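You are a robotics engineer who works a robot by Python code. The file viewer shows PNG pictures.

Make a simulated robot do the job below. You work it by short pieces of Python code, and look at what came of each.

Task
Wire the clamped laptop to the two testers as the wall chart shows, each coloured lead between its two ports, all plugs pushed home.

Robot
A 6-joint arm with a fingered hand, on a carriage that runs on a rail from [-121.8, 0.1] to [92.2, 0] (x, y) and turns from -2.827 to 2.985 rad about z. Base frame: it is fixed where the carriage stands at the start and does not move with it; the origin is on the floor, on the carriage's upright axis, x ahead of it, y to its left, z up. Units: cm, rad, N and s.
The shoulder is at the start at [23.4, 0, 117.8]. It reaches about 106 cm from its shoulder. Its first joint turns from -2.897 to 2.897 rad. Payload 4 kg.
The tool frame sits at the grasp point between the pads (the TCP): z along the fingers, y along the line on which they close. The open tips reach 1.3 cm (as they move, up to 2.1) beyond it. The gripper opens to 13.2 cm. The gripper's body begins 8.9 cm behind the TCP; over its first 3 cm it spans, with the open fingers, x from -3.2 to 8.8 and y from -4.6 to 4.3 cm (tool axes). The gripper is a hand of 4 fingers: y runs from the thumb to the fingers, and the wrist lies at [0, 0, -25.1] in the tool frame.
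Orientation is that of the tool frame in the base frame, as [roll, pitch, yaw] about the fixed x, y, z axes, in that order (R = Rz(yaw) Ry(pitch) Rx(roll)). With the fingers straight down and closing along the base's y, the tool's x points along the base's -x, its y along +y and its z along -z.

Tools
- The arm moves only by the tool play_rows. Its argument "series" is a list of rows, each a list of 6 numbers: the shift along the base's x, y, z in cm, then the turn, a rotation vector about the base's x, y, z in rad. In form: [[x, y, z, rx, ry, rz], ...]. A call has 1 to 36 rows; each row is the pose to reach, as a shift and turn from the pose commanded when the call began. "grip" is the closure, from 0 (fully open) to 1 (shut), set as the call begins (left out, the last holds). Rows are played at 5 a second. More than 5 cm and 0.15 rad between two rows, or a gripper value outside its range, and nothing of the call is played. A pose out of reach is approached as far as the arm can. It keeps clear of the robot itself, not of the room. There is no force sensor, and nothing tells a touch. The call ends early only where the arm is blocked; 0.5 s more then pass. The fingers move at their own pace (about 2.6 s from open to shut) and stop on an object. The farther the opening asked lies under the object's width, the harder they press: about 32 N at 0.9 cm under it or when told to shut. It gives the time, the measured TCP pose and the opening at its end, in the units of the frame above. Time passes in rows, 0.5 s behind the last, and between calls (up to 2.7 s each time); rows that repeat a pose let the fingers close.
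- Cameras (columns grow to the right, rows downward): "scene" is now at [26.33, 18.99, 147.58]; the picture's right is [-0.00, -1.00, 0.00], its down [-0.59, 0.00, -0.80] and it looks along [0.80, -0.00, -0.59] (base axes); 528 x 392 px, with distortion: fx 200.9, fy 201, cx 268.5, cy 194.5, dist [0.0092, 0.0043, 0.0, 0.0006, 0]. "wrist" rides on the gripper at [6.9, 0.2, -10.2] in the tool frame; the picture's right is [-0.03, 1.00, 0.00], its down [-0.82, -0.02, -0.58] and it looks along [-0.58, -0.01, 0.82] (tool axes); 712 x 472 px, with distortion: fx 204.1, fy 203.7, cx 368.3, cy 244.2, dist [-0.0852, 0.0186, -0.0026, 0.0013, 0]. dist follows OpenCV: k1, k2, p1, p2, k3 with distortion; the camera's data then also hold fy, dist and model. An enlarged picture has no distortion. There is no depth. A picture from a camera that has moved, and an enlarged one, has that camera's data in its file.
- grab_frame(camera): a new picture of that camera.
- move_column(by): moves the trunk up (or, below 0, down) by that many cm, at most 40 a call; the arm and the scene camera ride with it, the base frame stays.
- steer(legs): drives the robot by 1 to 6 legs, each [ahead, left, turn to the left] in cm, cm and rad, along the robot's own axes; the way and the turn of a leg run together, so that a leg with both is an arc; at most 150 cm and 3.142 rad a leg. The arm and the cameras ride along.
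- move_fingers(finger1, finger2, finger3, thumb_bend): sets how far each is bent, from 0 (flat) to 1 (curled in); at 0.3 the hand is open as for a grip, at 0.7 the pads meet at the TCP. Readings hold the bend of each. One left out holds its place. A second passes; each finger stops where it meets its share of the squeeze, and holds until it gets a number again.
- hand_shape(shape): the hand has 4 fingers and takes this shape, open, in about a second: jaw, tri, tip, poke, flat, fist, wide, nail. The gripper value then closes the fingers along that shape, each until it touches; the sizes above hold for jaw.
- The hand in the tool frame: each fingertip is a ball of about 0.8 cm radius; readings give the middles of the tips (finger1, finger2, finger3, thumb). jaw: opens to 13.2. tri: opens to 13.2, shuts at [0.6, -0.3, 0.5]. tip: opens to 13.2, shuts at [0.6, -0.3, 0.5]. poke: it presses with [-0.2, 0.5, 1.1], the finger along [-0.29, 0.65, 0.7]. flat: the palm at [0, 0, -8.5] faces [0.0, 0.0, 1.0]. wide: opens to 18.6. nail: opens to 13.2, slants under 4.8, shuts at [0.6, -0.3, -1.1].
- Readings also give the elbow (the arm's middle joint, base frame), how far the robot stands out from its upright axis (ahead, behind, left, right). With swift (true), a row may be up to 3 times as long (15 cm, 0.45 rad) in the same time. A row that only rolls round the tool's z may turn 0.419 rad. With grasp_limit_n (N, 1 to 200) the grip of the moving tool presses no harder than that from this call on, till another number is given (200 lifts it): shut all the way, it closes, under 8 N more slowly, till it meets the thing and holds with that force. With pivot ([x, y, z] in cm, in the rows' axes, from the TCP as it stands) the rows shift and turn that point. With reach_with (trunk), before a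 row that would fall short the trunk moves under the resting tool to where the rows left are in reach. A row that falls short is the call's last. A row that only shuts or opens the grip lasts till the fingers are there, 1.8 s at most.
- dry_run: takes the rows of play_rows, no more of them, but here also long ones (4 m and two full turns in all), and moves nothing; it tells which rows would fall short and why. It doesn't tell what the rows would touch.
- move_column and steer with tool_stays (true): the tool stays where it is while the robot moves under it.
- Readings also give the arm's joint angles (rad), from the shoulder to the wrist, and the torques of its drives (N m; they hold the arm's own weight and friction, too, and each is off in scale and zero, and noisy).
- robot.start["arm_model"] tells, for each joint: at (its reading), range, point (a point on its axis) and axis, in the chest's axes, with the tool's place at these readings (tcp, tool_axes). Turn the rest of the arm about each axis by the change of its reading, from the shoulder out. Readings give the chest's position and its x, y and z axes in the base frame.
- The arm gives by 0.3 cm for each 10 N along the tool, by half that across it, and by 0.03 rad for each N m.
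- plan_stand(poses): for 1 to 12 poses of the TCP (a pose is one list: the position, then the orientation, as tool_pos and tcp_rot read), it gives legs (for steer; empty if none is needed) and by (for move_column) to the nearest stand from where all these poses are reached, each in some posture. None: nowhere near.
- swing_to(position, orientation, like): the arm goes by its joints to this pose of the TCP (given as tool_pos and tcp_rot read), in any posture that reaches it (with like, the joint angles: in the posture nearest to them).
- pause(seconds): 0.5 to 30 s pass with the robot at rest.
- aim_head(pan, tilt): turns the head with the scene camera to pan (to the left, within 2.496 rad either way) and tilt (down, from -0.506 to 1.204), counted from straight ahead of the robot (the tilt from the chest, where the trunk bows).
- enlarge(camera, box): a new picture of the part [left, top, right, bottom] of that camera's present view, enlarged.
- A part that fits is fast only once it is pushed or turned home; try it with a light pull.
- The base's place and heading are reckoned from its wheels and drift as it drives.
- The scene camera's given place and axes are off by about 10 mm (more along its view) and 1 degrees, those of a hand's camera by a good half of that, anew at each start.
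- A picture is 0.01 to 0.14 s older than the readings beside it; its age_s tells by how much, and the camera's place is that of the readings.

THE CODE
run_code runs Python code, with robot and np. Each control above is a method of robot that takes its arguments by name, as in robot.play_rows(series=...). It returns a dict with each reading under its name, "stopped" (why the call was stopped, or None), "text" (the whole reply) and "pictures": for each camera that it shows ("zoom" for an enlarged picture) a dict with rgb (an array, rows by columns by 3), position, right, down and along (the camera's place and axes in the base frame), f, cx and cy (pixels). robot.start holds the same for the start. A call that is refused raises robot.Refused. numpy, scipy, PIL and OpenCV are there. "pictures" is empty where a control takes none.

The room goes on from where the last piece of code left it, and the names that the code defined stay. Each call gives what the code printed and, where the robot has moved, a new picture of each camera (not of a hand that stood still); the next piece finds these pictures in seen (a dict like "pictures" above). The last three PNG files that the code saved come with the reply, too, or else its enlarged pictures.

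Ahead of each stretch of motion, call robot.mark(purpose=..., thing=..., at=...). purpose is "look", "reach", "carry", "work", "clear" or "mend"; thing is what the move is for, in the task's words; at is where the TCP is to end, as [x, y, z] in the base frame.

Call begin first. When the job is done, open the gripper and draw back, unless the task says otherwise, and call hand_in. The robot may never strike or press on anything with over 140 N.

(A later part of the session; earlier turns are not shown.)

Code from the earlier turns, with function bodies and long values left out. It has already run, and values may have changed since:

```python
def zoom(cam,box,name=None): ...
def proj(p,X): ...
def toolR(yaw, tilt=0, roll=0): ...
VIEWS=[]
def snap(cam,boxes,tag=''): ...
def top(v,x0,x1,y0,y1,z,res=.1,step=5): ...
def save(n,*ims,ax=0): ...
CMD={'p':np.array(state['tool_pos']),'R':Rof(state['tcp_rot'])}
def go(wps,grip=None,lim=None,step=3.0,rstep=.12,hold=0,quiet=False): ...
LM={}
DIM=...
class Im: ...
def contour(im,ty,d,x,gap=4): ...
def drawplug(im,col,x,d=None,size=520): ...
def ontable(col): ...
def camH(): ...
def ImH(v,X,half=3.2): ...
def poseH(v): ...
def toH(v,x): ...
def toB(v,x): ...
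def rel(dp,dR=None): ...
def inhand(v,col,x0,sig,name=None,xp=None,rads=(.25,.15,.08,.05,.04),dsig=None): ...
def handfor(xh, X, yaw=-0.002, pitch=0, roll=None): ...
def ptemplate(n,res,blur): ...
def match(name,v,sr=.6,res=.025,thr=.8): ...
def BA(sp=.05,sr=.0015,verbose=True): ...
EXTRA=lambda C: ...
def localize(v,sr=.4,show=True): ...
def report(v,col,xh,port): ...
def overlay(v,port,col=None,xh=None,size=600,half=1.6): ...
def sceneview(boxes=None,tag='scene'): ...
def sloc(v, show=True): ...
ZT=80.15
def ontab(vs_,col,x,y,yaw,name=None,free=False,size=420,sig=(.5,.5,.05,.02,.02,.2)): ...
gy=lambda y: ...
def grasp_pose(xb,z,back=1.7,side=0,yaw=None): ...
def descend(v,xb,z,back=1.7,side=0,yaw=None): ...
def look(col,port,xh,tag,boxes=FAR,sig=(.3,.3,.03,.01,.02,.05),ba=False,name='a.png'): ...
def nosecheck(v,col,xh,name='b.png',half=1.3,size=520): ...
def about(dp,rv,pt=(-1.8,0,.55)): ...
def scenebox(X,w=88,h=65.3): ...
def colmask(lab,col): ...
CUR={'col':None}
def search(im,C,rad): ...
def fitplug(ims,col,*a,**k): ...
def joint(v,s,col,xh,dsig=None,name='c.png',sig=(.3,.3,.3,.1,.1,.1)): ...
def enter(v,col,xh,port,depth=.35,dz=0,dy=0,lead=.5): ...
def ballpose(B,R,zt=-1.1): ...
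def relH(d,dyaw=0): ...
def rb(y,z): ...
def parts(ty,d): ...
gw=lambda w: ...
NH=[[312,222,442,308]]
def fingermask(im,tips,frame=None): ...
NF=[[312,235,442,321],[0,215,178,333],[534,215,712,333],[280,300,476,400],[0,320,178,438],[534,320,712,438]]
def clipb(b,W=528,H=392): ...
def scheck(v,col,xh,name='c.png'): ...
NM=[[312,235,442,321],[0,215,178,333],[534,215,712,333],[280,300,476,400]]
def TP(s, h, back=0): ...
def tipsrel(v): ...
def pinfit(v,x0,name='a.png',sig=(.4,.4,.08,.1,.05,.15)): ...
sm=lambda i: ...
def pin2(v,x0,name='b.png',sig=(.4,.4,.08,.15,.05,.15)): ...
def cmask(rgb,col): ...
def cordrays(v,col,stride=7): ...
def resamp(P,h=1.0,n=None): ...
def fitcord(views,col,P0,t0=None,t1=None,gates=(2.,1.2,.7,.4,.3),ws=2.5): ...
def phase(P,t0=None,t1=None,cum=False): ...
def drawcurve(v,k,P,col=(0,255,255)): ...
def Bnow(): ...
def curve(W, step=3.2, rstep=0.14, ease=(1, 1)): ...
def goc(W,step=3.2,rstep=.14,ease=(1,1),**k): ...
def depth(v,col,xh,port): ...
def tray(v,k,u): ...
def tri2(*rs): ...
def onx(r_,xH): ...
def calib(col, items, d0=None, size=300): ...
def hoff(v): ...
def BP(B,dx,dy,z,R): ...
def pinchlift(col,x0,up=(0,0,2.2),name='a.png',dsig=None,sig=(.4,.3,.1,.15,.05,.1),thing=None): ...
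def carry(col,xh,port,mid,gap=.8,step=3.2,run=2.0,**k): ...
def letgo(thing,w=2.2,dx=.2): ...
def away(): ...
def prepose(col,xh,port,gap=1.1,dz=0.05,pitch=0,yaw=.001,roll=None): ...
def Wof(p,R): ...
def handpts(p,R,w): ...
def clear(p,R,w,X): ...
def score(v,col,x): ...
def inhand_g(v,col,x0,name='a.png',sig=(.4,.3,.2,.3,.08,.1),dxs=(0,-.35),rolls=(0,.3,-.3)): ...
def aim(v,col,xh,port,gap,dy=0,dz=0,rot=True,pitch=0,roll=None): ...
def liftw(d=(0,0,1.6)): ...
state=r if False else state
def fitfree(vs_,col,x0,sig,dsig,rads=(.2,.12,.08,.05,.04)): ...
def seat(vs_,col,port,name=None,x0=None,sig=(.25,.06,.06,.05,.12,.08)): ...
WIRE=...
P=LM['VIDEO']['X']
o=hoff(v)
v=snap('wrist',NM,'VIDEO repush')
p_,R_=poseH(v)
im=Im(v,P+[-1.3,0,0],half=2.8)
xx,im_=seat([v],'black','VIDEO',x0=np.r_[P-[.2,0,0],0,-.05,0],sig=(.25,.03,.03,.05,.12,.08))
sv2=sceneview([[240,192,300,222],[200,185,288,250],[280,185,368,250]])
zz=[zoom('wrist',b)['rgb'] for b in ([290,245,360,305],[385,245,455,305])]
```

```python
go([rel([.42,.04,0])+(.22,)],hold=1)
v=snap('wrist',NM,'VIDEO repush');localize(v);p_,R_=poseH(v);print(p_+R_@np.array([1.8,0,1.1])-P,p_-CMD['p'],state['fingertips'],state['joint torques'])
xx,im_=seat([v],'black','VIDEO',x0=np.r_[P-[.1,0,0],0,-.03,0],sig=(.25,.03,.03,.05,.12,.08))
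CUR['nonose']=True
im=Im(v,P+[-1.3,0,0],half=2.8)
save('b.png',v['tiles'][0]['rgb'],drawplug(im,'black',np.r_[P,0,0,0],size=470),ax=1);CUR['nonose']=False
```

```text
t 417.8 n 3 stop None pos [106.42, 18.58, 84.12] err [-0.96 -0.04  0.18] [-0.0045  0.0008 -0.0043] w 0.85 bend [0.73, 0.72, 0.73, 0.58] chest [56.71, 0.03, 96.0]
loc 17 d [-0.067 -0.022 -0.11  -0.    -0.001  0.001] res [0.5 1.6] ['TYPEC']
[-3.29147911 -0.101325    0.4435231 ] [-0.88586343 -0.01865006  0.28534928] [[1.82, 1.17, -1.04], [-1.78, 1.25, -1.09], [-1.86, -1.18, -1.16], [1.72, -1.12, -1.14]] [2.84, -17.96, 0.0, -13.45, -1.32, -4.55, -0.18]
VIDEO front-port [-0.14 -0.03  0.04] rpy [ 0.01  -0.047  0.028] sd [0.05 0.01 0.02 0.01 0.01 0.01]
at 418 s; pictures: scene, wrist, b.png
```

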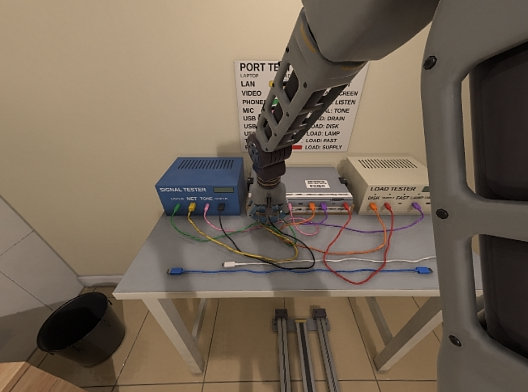

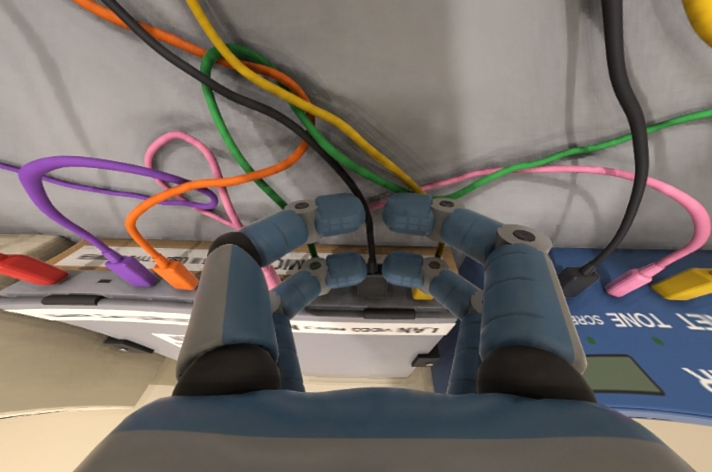

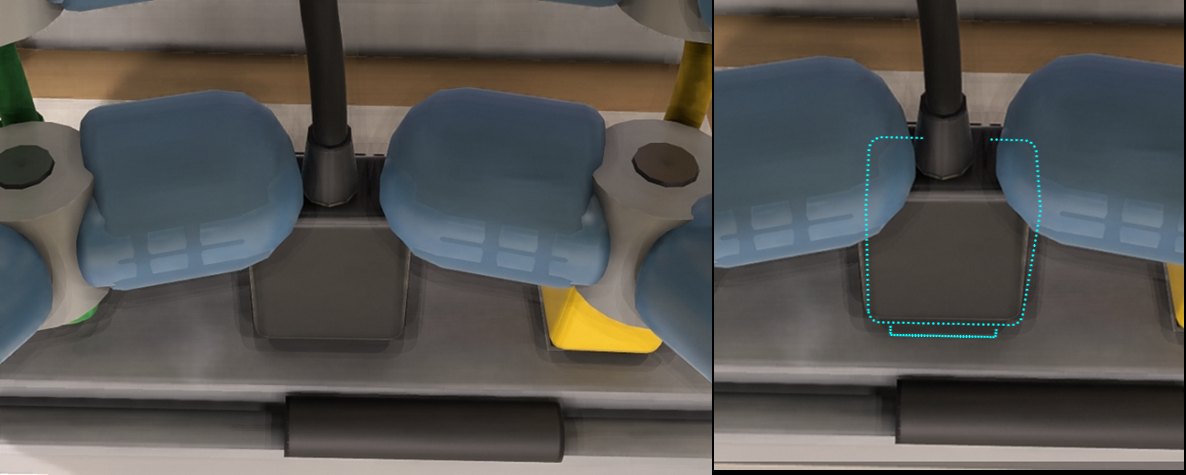

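```python
CUR['col']='white'
xw=ontab([VIEWS[216]],'white',94.9,-32.8,-1.5,name='c.png')
robot.mark(purpose='clear',thing='black lead plug in VIDEO',at=(CMD['p']+[-2,0,3]).tolist())
w0=Wof(CMD['p'],CMD['R'])
B=xw[:2]-1.95*np.array([np.cos(xw[5]),np.sin(xw[5])])
robot.mark(purpose='reach',thing='white lead, right plug',at=[B[0],B[1]+1.8,79.8])
goc([w0,[w0[0]-1.5,w0[1],w0[2]+.3,*w0[3:]],[w0[0]-2.2,w0[1]-.3,w0[2]+3,0,.15,0],[104,11,91,-.3,.05,0],[99,-10,91.5,-1.0,0,0],[95.2,-28,88.5,-1.45,0,0],[B[0],B[1],83.5,xw[5],0,0]],step=4.4,grip=gw(1.75))
v=snap('wrist',[[320,195,450,281],[290,130,468,248],[534,150,712,268],[534,268,712,386],[400,300,596,430]],'white R hover');localize(v)
sv=sceneview();sloc(sv)
xw=ontab([v,VIEWS[216]],'white',xw[0]-1.3*np.cos(xw[5]),xw[1]-1.3*np.sin(xw[5]),xw[5],name='a.png',free=True);o=hoff(v);print(o,state['width'])
save('b.png',top(sv,84,112,-38,54,ZT+.3,res=.07))
out=[]
for p_ in ['LAN','VIDEO','PHONES','MIC','USBM','USBR']:
    xx,im_=seat([sv],WIRE[p_],p_,sig=(.25,.03,.03,.05,.12,.08));out+=im_
save('c.png',*out,ax=1)
```

```text
white front [ 94.971 -34.154  80.476   0.      0.001  -1.445] sd [0.04 0.06 0.05 0.02 0.02 0.01] 
t 421.5 n 17 stop None pos [94.43, -30.35, 82.62] err [-0.07  0.08  0.22] [ 0.0023 -0.0023  0.0009] w 1.78 bend [0.7, 0.7, 0.7, 0.55] chest [56.78, 0.02, 96.02]
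loc 3 d [-0.02   0.022  0.043  0.001 -0.001  0.001] res [0.5 0.8] ['DRAIN']
loc 79 d [ 0.028 -0.004  0.007 -0.    -0.     0.   ] res [0.2 0.5] ['USBL', 'TYPEC', 'FAST', 'DRAIN']
white front [ 95.048 -34.579  80.456   0.003   0.009  -1.439] sd [0.01 0.02 0.02 0.01 0.01 0.  ] [2.607 1.297 0.703 0.194 0.604 0.813 0.244]
[0.17557504 0.01347065 0.        ] 1.78
LAN front-port [-0.02  0.01  0.  ] rpy [-0.004 -0.074 -0.041] sd [0.04 0.01 0.03 0.01 0.02 0.01]
VIDEO front-port [-0.05 -0.03 -0.  ] rpy [ 0.015 -0.059  0.03 ] sd [0.04 0.01 0.03 0.01 0.01 0.01]
PHONES front-port [-0.07 -0.   -0.  ] rpy [-0.007  0.022  0.015] sd [0.05 0.02 0.03 0.05 0.02 0.01]
MIC front-port [-0.  0. -0.] rpy [-0.028 -0.002 -0.007] sd [0.05 0.01 0.03 0.04 0.03 0.01]
USBM front-port [-0.02  0.02 -0.01] rpy [-0.018  0.013 -0.048] sd [0.04 0.01 0.03 0.02 0.02 0.01]
USBR front-port [-0.07  0.   -0.  ] rpy [-0.007 -0.051  0.016] sd [0.04 0.02 0.03 0.03 0.01 0.01]
at 421 s; pictures: scene, wrist, a.png, b.png, c.png
```

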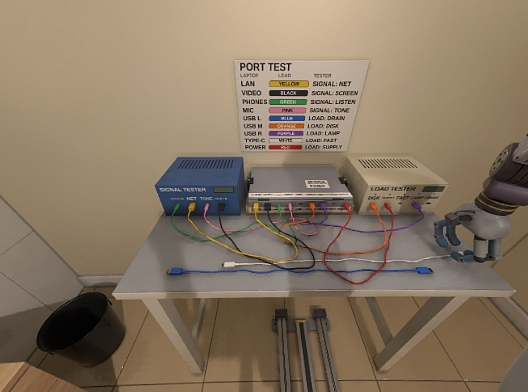

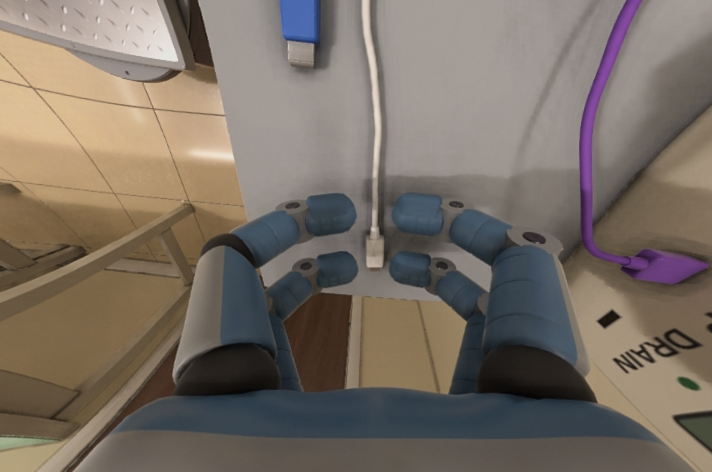

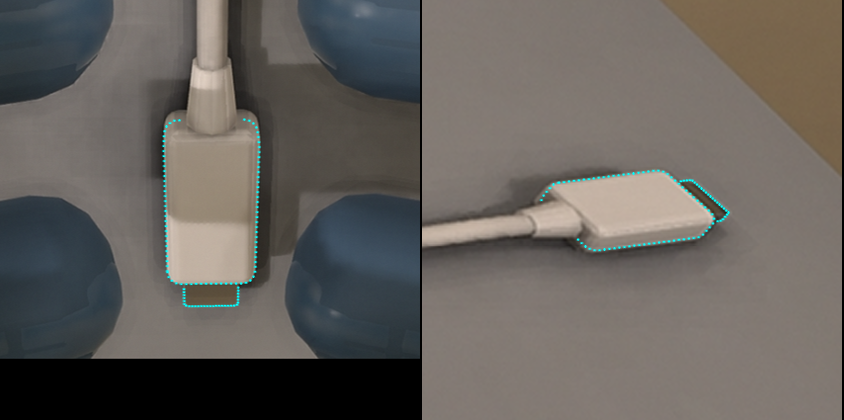

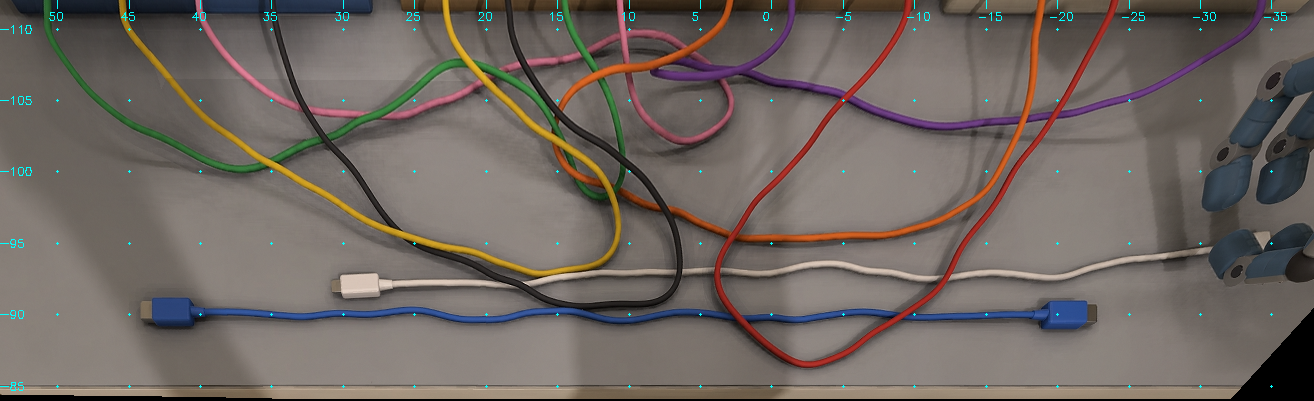

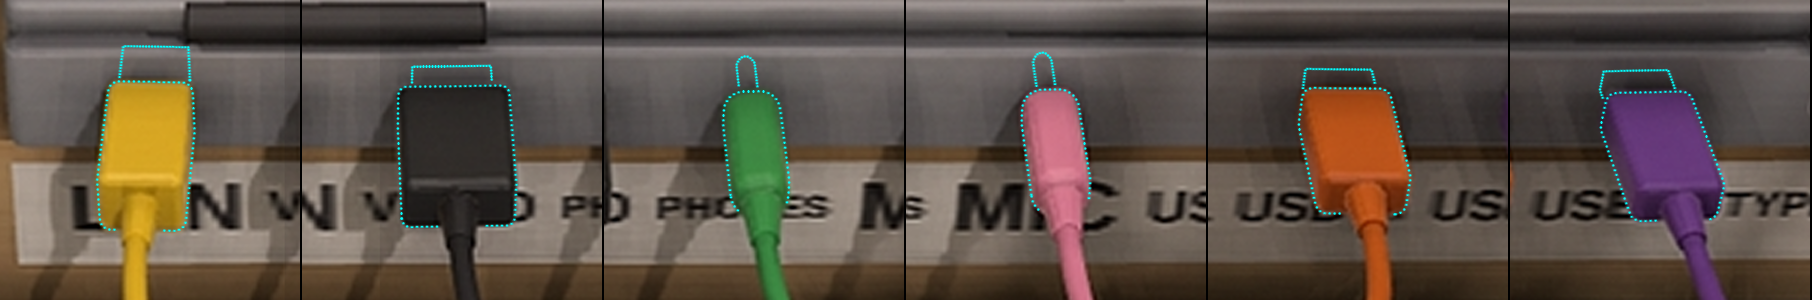

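```python
out=[]
for T0 in (.7,.9):
    DIM['c']=[2.62,1.3,T0,.18,.62,.82,.25]
    xx,dd,ims=fitfree([sv],'white',[91.95,30.1,ZT+T0/2,0,0,1.62],(.3,.3,.03,.003,.003,.05),[.1,.1,.15,.05,.1,.05,.05]);out.append(drawplug(ims[0],'white',xx,dd,450))
    xx,dd,ims=fitfree([v],'white',[95.05,-34.55,ZT+T0/2,0,0,-1.44],(.3,.3,.02,.003,.003,.05),[.03,.1,.15,.05,.1,.05,.05]);out.append(drawplug(ims[0],'white',xx,dd,450))
save('a.png',*out,ax=1)
u=proj(seen['scene'],[91.95,28.8,80.5]);save('b.png',zoom('scene',[u[0]-14,u[1]-10,u[0]+14,u[1]+10])['rgb'],zoom('wrist',[345,225,405,275])['rgb'],ax=1)
```

```text
[91.917 30.126 80.5   -0.    -0.     1.622] [2.65  1.321 0.708 0.177 0.663 0.82  0.255] [0.023 0.013 0.03  0.003 0.003 0.006 0.025 0.054 0.077 0.036 0.016 0.032 0.042]
[ 95.043 -34.536  80.5     0.      0.     -1.442] [2.622 1.304 0.726 0.201 0.603 0.812 0.248] [0.009 0.051 0.02  0.003 0.003 0.004 0.029 0.015 0.112 0.023 0.052 0.012 0.049]
[91.848 30.101 80.599 -0.    -0.     1.622] [2.647 1.272 0.786 0.187 0.663 0.818 0.254] [0.022 0.014 0.03  0.003 0.003 0.006 0.025 0.057 0.083 0.034 0.016 0.032 0.042]
[ 95.022 -34.397  80.599   0.     -0.     -1.441] [2.62  1.288 0.85  0.204 0.649 0.806 0.253] [0.01  0.057 0.02  0.003 0.003 0.004 0.03  0.015 0.122 0.024 0.057 0.011 0.049]
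at 421 s; pictures: a.png, b.png
```

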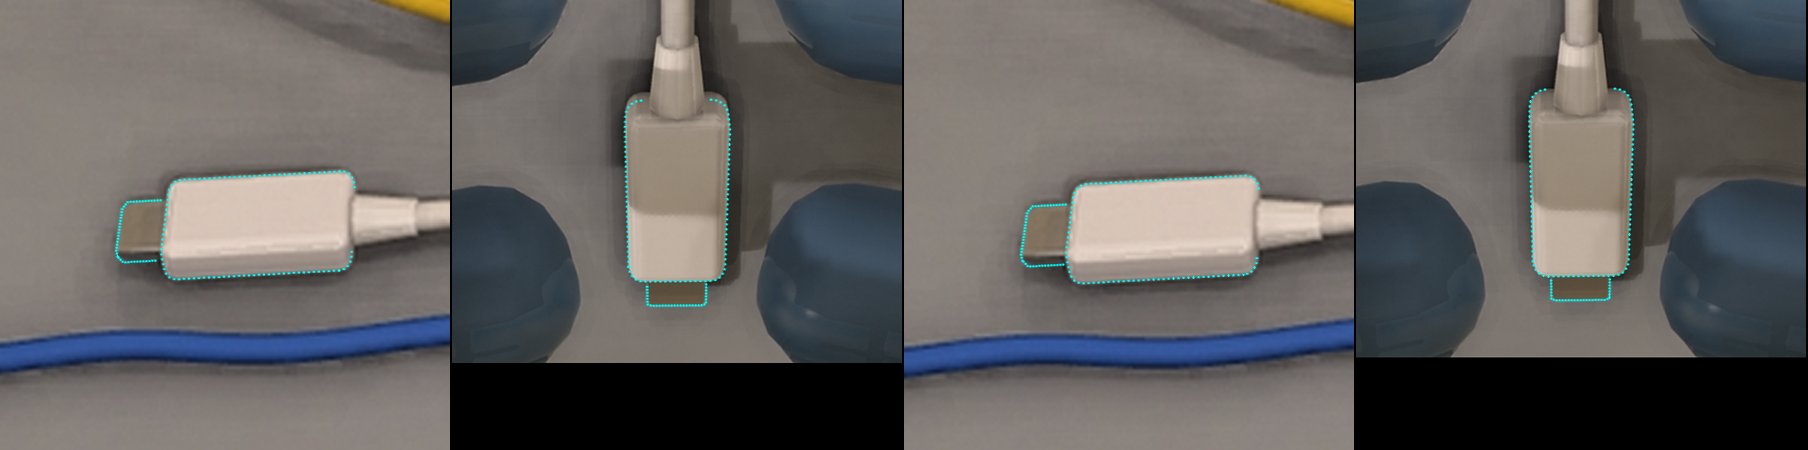

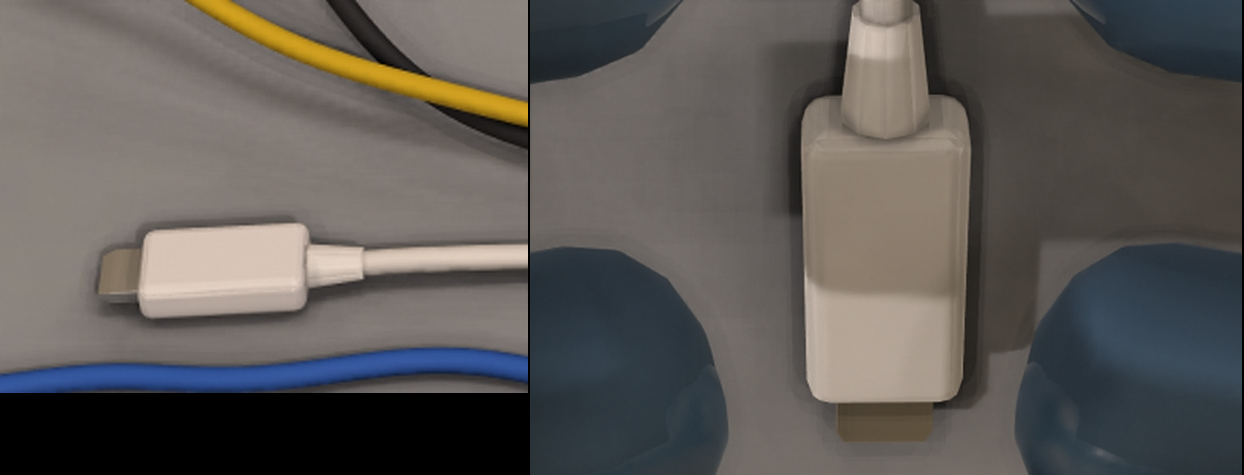

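```python
DIM['c']=[2.62,1.29,.8,.2,.66,.815,.25]
fr=np.array([95.03,-34.44]);yw=-1.441;B=fr-1.95*np.array([np.cos(yw),np.sin(yw)]);R_=toolR(yw,0,0)
go([BP(B+o[:2],-.04,0,81.8,R_)+(1.8,),BP(B+o[:2],-.04,0,80.72,R_)+(.7,)])
go([rel([0,0,0])],grip=1.0,lim=18,hold=5)
print(state['fingertips'])
v=snap('wrist',NH,'white R held');xh=inhand_g(v,'white',[3.75,0,.75,0,0,0])
```

```text
t 422.4 n 3 stop None pos [94.55, -30.65, 79.74] err [-0.13  0.06  0.12] [ 0.0003 -0.0026 -0.0026] w 1.79 bend [0.7, 0.7, 0.7, 0.55] chest [56.77, 0.02, 96.02]
t 424.1 n 6 stop None pos [94.57, -30.64, 79.73] err [-0.11  0.07  0.11] [ 0.0023 -0.0023 -0.0036] w 0.24 bend [0.76, 0.73, 0.73, 0.85] chest [56.77, 0.02, 96.02]
[[1.75, 0.57, -1.07], [-1.89, 1.05, -1.16], [-1.79, -1.28, -1.13], [1.75, -0.77, -1.11]]
white in hand [ 3.797 -0.011  0.747 -0.017  0.019  0.014] sd [0.057 0.004 0.05  0.012 0.006 0.008] scores [0.78, 0.77, 0.77, 0.77, 0.77, 0.36]
at 424 s; pictures: scene, wrist, a.png
```

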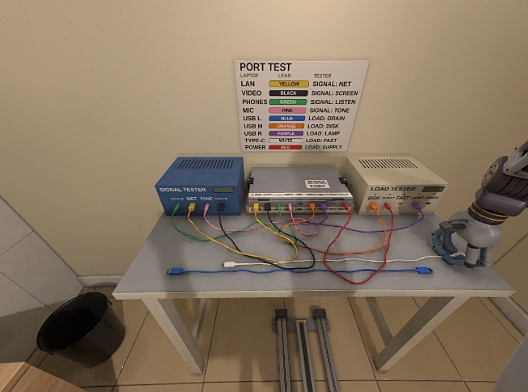

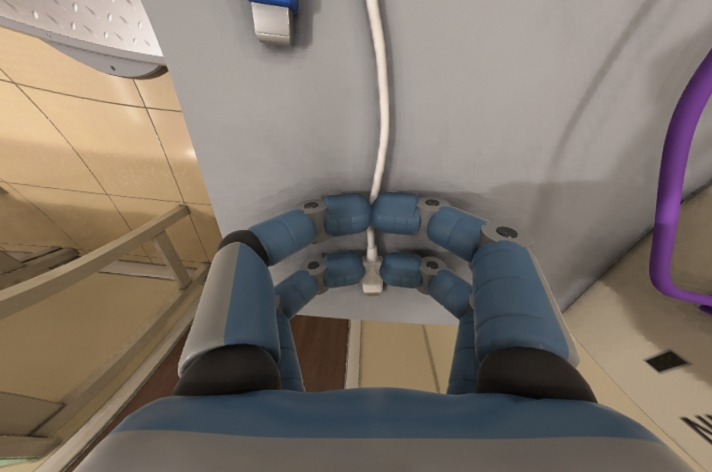

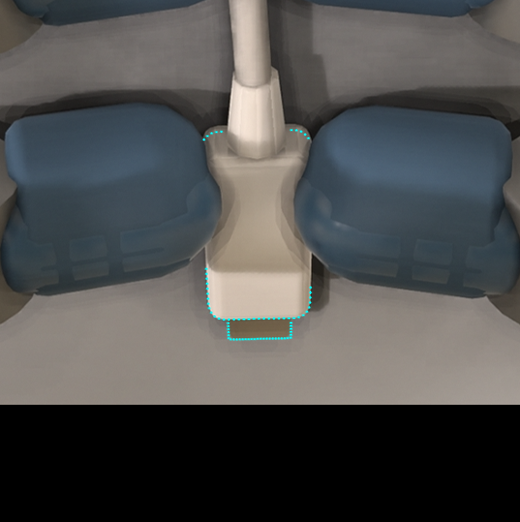

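```python
pp=prepose('white',xh,'FAST',gap=.8,dz=0.1,roll=-.03,pitch=.02);we=Wof(*pp);print(np.round(we,2))
robot.mark(purpose='carry',thing='white lead plug to FAST',at=pp[0].tolist())
lift,w1=liftw()
go(lift+curve([w1,[95.8,-31.5,86,-1.2,0,0],[99.8,-28,88.3,-.65,0,0],[we[0]-2.4,we[1]-.3,we[2]+1.6,-.12,*we[4:]],we],step=3.0,ease=(0,1)),rstep=.149)
v,x=look('white','FAST',xh,'pre',boxes=NF)
```

```text
[107.86 -24.51  85.69  -0.01  -0.    -0.01]
t 427.5 n 14 stop None pos [105.86, -24.52, 84.45] err [-0.2  -0.01 -0.15] [ 0.0006 -0.0013  0.0031] w 0.15 bend [0.76, 0.73, 0.73, 0.85] chest [56.78, 0.02, 96.02]
loc 14 d [ 0.066  0.102 -0.117 -0.    -0.002  0.   ] res [0.7 4.5] ['TYPEC', 'FAST']
white in hand [ 3.803 -0.001  0.745 -0.013  0.006  0.016] sd [0.031 0.004 0.027 0.008 0.007 0.009] tip [4.463 0.009 0.741] 
tip-port [-0.943 -0.099  0.173] front-port [-1.603 -0.1    0.175] rpy [-0.026  0.002  0.001]
hand-cmd [-0.15 -0.1   0.04]
at 428 s; pictures: scene, wrist, a.png
```

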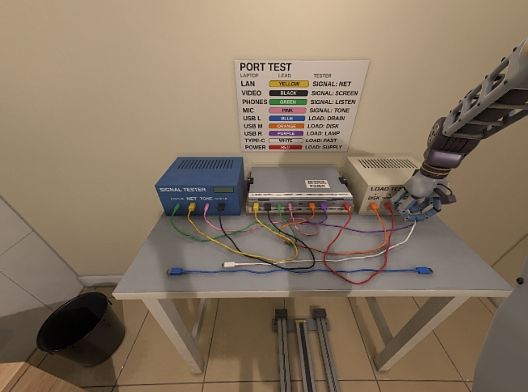

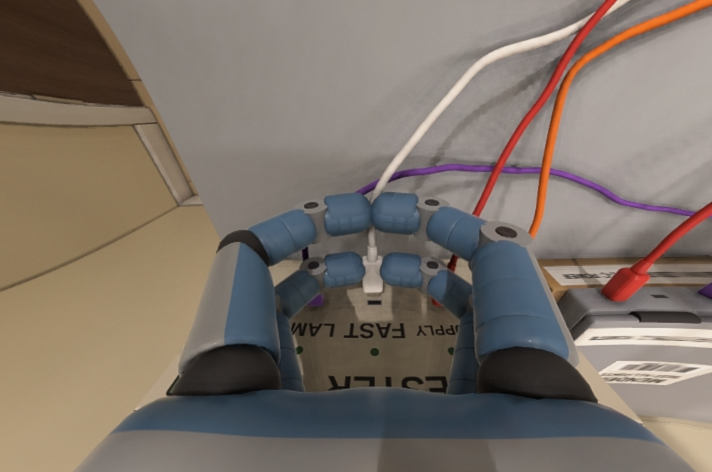

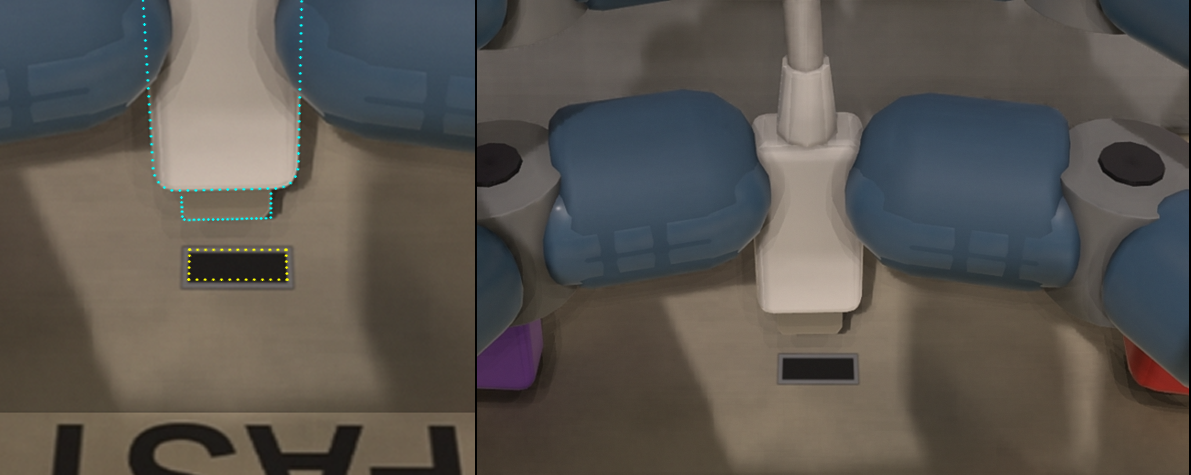

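```python
xh=x
robot.mark(purpose='work',thing='white lead plug into FAST',at=(CMD['p']+[1.6,.1,-.17]).tolist())
w=aim(v,'white',xh,'FAST',.17,dy=-.02,dz=-0.02,pitch=.02,roll=-.02); print(w[0]-CMD['p'])
go([w+(.45,)])
v,x=look('white','FAST',xh,'mouth',boxes=NM)
```

```text
[ 0.76078235  0.08467846 -0.11373533]
t 429.0 n 2 stop None pos [106.67, -24.43, 84.53] err [-0.15 -0.01  0.05] [-0.0048 -0.002  -0.0016] w 0.15 bend [0.76, 0.73, 0.73, 0.85] chest [56.77, 0.02, 96.02]
loc 8 d [-0.023  0.092 -0.003 -0.001 -0.001  0.   ] res [0.3 0.5] ['TYPEC']
white in hand [ 3.804 -0.004  0.755 -0.013 -0.005  0.016] sd [0.03  0.004 0.026 0.008 0.005 0.007] tip [4.464 0.006 0.758] 
tip-port [-0.101  0.016  0.056] front-port [-0.761  0.016  0.062] rpy [-0.025  0.009  0.   ]
hand-cmd [-0.08 -0.06  0.1 ]
at 429 s; pictures: scene, wrist, a.png
```

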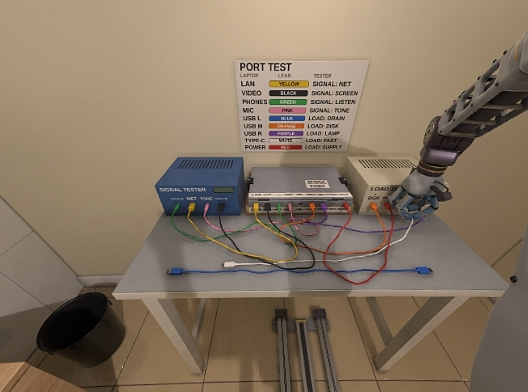

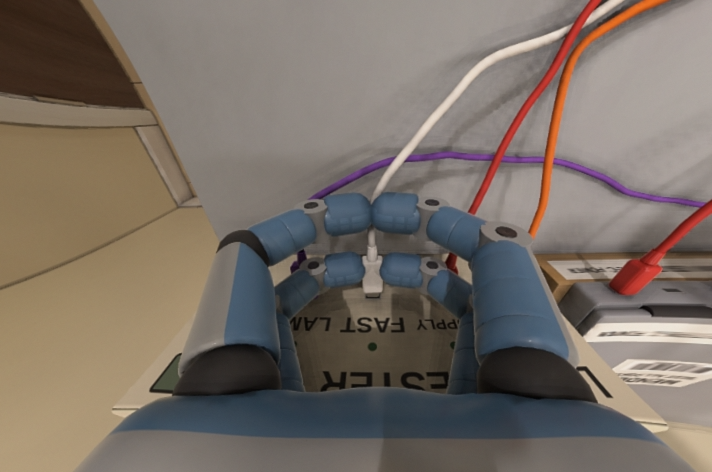

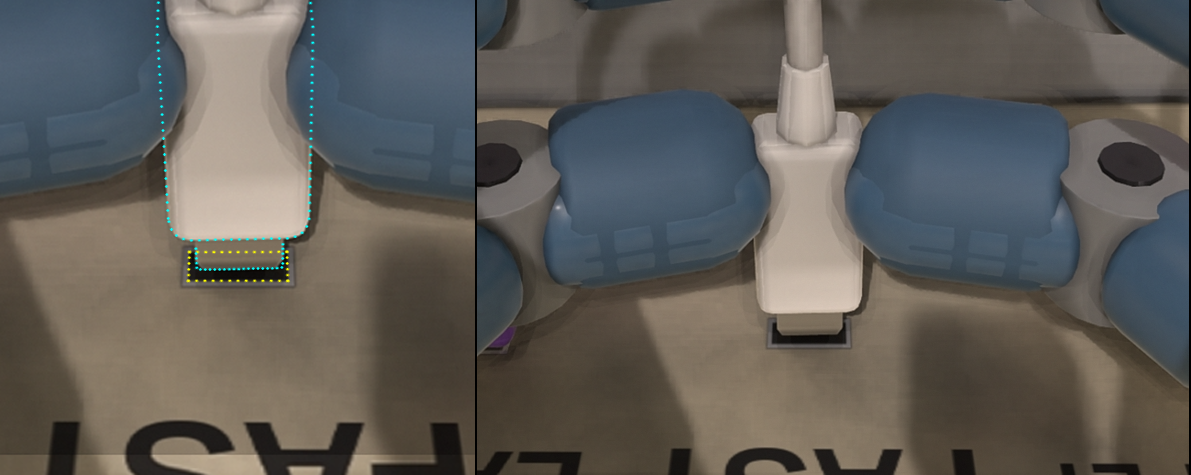

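```python
zz=[zoom('wrist',b)['rgb'] for b in ([280,245,350,310],[405,245,475,310])]
u=proj(seen['scene'],LM['LAMP']['X']+[-1,0,0])
save('a.png',*zz,ax=1);save('b.png',zoom('scene',[u[0]-35,u[1]-18,u[0]+15,u[1]+19])['rgb'])
print(state['fingertips'],state['joint torques'])
vs_=snap('scene',[[u[0]-35,u[1]-18,u[0]+15,u[1]+19]]);vs_['d']=sv['d']
xx,im_=seat([sv],'purple','LAMP',sig=(.25,.03,.03,.05,.12,.08));xx,im2=seat([sv],'red','SUPPLY',sig=(.25,.03,.03,.05,.12,.08));xx,im3=seat([sv],'orange','DISK',sig=(.25,.03,.03,.05,.12,.08))
save('c.png',im_[0],im2[0],im3[0],ax=1)
```

```text
[[1.77, 0.52, -1.05], [-1.89, 1.05, -1.16], [-1.79, -1.28, -1.13], [1.84, -0.91, -0.94]] [-1.3, -21.11, 0.33, -6.9, 0.21, -0.29, -0.16]
LAMP front-port [-0.01  0.   -0.01] rpy [ 0.086 -0.03  -0.046] sd [0.03 0.02 0.02 0.02 0.01 0.01]
SUPPLY front-port [-0.02  0.   -0.01] rpy [-0.001 -0.03  -0.068] sd [0.04 0.02 0.02 0.04 0.01 0.01]
DISK front-port [-0.13  0.01 -0.01] rpy [-0.003 -0.048 -0.058] sd [0.03 0.02 0.02 0.03 0.01 0.01]
at 429 s; pictures: a.png, b.png, c.png
```

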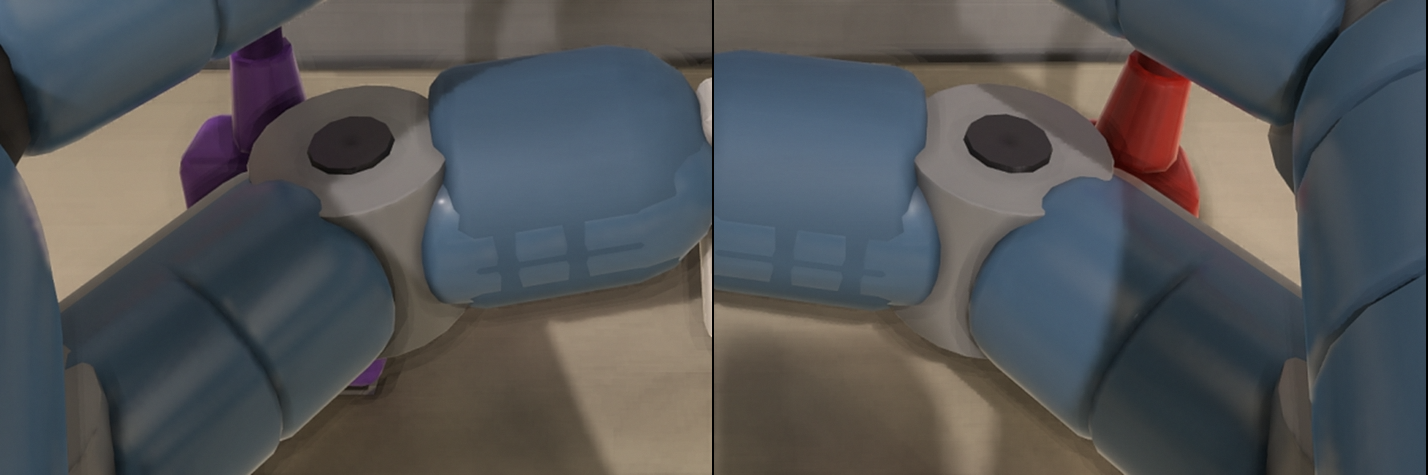

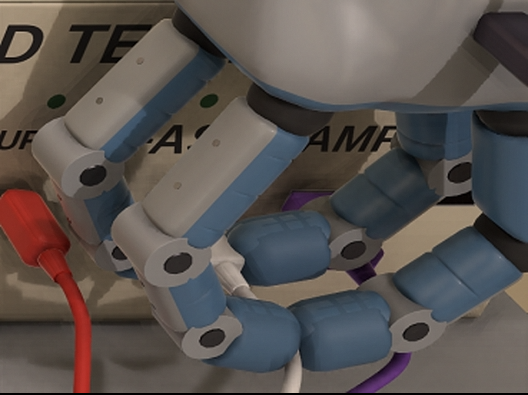

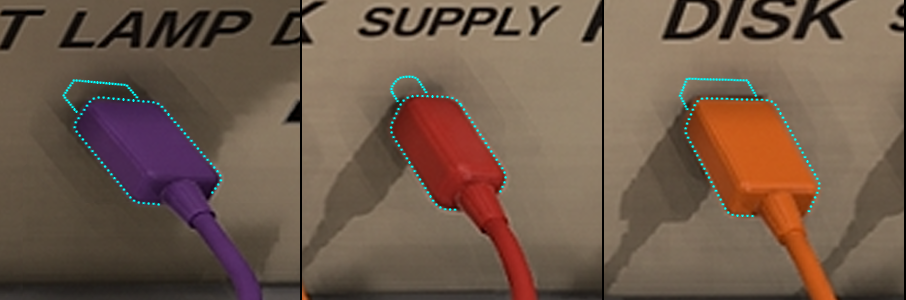

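```python
xh=x
w=aim(v,'white',xh,'FAST',.08,dy=0,dz=0.01,pitch=.045,roll=-.06); print(w[0]-CMD['p'])
go([w+(.4,)])
v,x=look('white','FAST',xh,'mouth',boxes=NM)
```

```text
[-0.00142291 -0.04576047  0.11368288]
t 429.9 n 1 stop None pos [106.72, -24.6, 84.54] err [-0.09 -0.13 -0.06] [ 0.0035 -0.0056 -0.0034] w 0.15 bend [0.75, 0.73, 0.73, 0.85] chest [56.77, 0.02, 96.02]
loc 6 d [ 0.037  0.027  0.043 -0.     0.001 -0.   ] res [0.3 0.5] ['TYPEC']
white in hand [ 3.84   0.019  0.772 -0.013 -0.017  0.023] sd [0.031 0.004 0.027 0.008 0.005 0.009] tip [4.5   0.035 0.783] 
tip-port [-0.009 -0.002  0.001] front-port [-0.669 -0.007  0.021] rpy [-0.049  0.031  0.007]
hand-cmd [-0.04 -0.08  0.06]
at 430 s; pictures: scene, wrist, a.png
```

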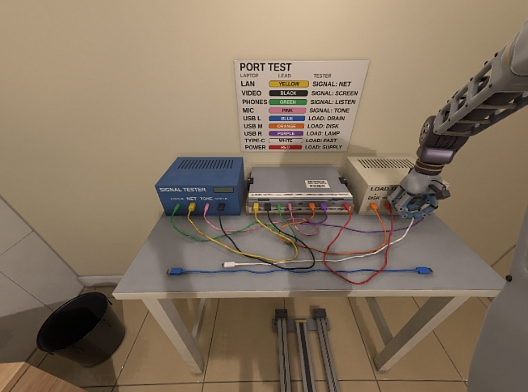

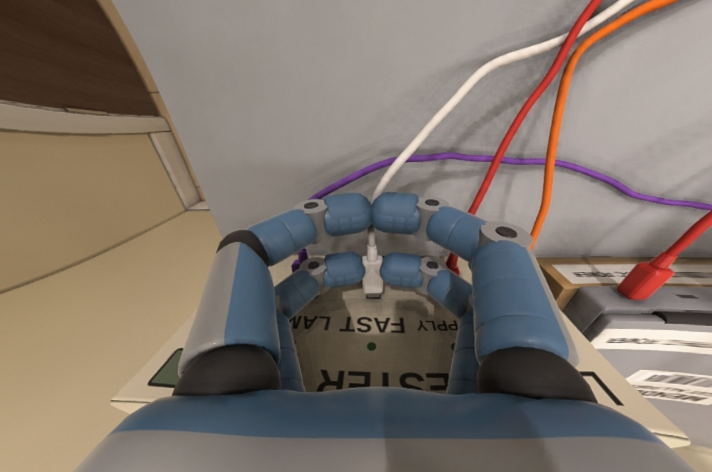

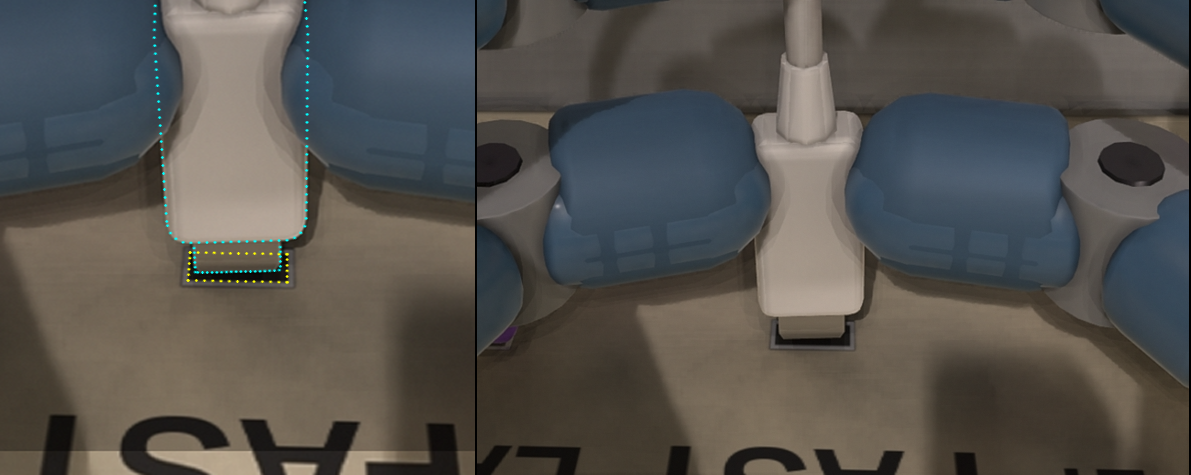

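```python
xh=x
CUR['nonose']=True
go([rel([.42,0,0.0])+(.22,)])
v,x=look('white','FAST',xh,'in',boxes=NM);print(depth(v,'white',x,'FAST'))
```

```text
t 430.7 n 2 stop None pos [106.81, -24.48, 84.62] err [-0.42 -0.01  0.02] [ 0.0075 -0.0027 -0.0056] w 0.13 bend [0.75, 0.74, 0.73, 0.85] chest [56.75, 0.01, 96.03]
loc 7 d [-0.014  0.059  0.056 -0.001 -0.002  0.   ] res [0.3 0.8] ['TYPEC']
white in hand [ 3.799 -0.023  0.778 -0.011 -0.016  0.016] sd [0.031 0.007 0.026 0.009 0.02  0.014] tip [ 4.459 -0.012  0.788] 
tip-port [ 0.093 -0.005  0.026] front-port [-0.566 -0.005  0.048] rpy [-0.047  0.033 -0.001]
hand-cmd [-0.32 -0.03  0.08]
-0.513
at 431 s; pictures: scene, wrist, a.png
```

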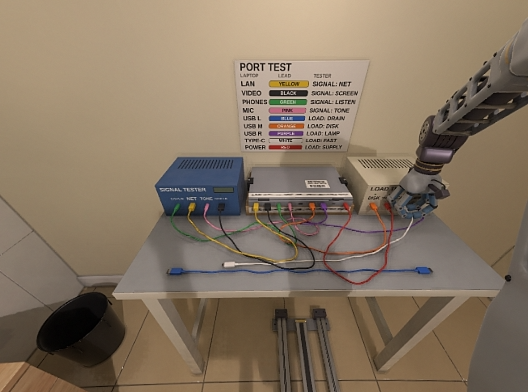

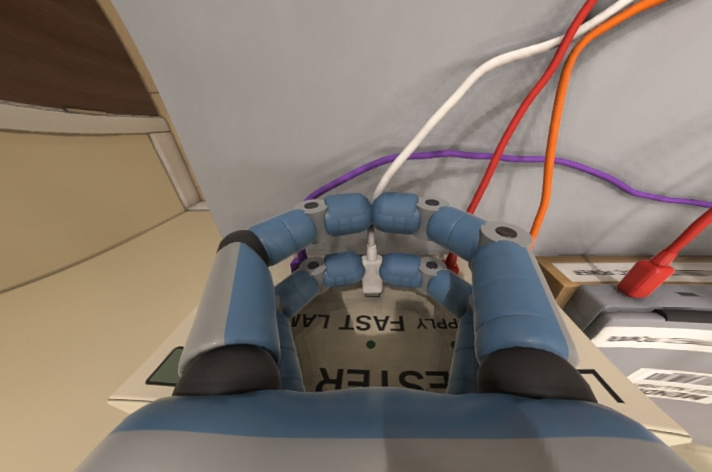

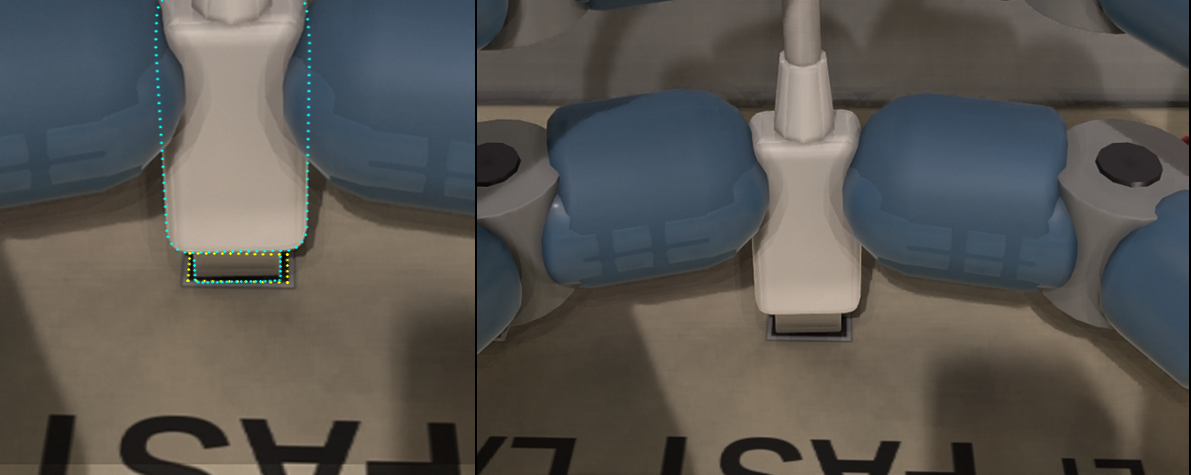

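```python
xh=x
go([rel([.45,0,0])+(.3,),rel([.92,0,0])+(.3,)],grip=1.0,lim=32,hold=1)
v,x=look('white','FAST',xh,'push',boxes=NM);print(depth(v,'white',xh,'FAST'),depth(v,'white',x,'FAST'),state['joint torques'])
```

```text
t 432.2 n 5 stop None pos [107.51, -24.52, 84.69] err [-0.64 -0.05  0.09] [ 0.0035 -0.0016 -0.0034] w 0.07 bend [0.76, 0.74, 0.72, 0.85] chest [56.73, 0.02, 96.04]
loc 5 d [-0.057  0.079  0.061 -0.    -0.002 -0.001] res [0.6 1.1] []
white in hand [ 3.678 -0.045  0.77  -0.011 -0.016  0.011] sd [0.032 0.008 0.027 0.01  0.02  0.017] tip [ 4.338 -0.038  0.781] 
tip-port [ 0.618 -0.016  0.07 ] front-port [-0.042 -0.012  0.094] rpy [-0.048  0.036 -0.006]
hand-cmd [-0.6  -0.02  0.14]
0.183 0.061 [-6.32, -22.52, 0.13, -12.77, 1.37, -3.95, -0.06]
at 433 s; pictures: scene, wrist, a.png
```

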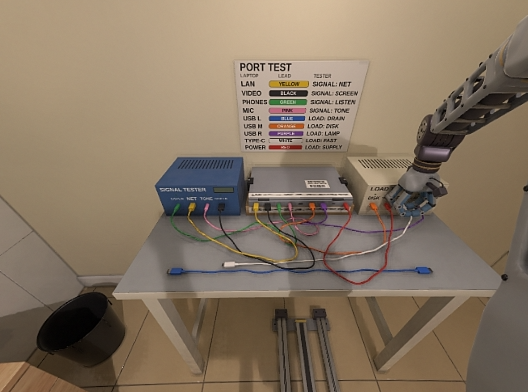

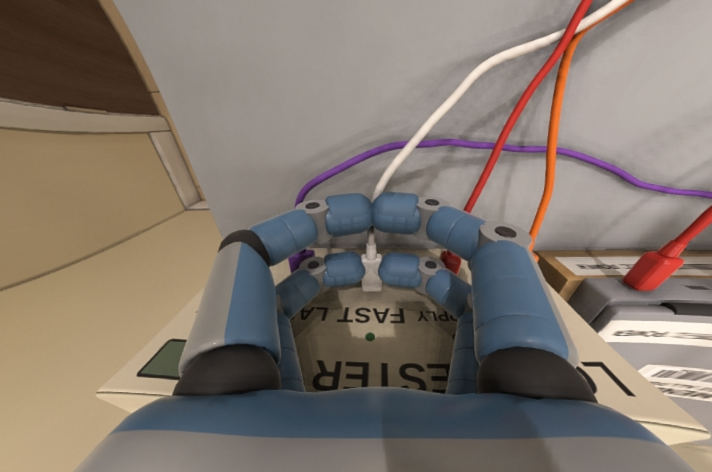

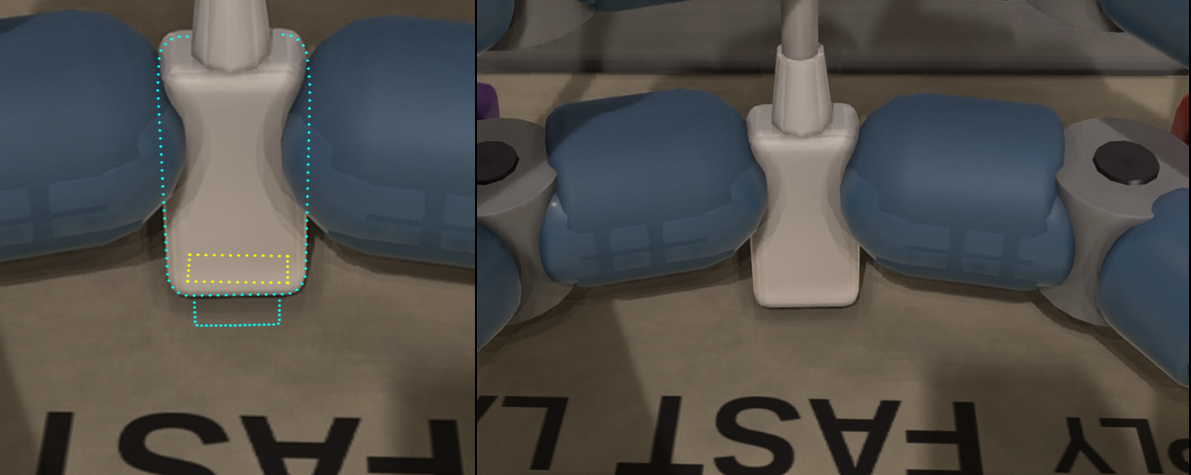

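```python
xh=x
go([rel([-.85,0,0])+(.45,)])
v,x=look('white','FAST',xh,'pull',boxes=NM);print(depth(v,'white',x,'FAST'),state['joint torques'])
sv=sceneview();sloc(sv)
save('b.png',top(sv,84,112,-38,54,ZT+.3,res=.07))
```

```text
t 433.4 n 2 stop None pos [107.46, -24.49, 84.71] err [ 0.16 -0.02  0.11] [ 0.0005 -0.0036 -0.0052] w 0.05 bend [0.76, 0.74, 0.73, 0.85] chest [56.81, 0.03, 96.01]
loc 5 d [-0.011 -0.023 -0.061  0.001  0.    -0.002] res [0.2 0.4] []
white in hand [ 3.696 -0.057  0.775 -0.011 -0.03   0.009] sd [0.032 0.008 0.027 0.009 0.017 0.016] tip [ 4.355 -0.051  0.795] 
tip-port [ 0.577 -0.012  0.119] front-port [-0.082 -0.007  0.131] rpy [-0.051  0.018 -0.007]
hand-cmd [ 0.2  -0.    0.16]
0.062 [-0.84, -21.62, 0.23, -5.06, -0.19, 0.9, -0.08]
loc 59 d [ 0.013 -0.007 -0.003 -0.    -0.     0.   ] res [0.2 0.6] ['USBL', 'TYPEC']
at 434 s; pictures: scene, wrist, a.png, b.png
```

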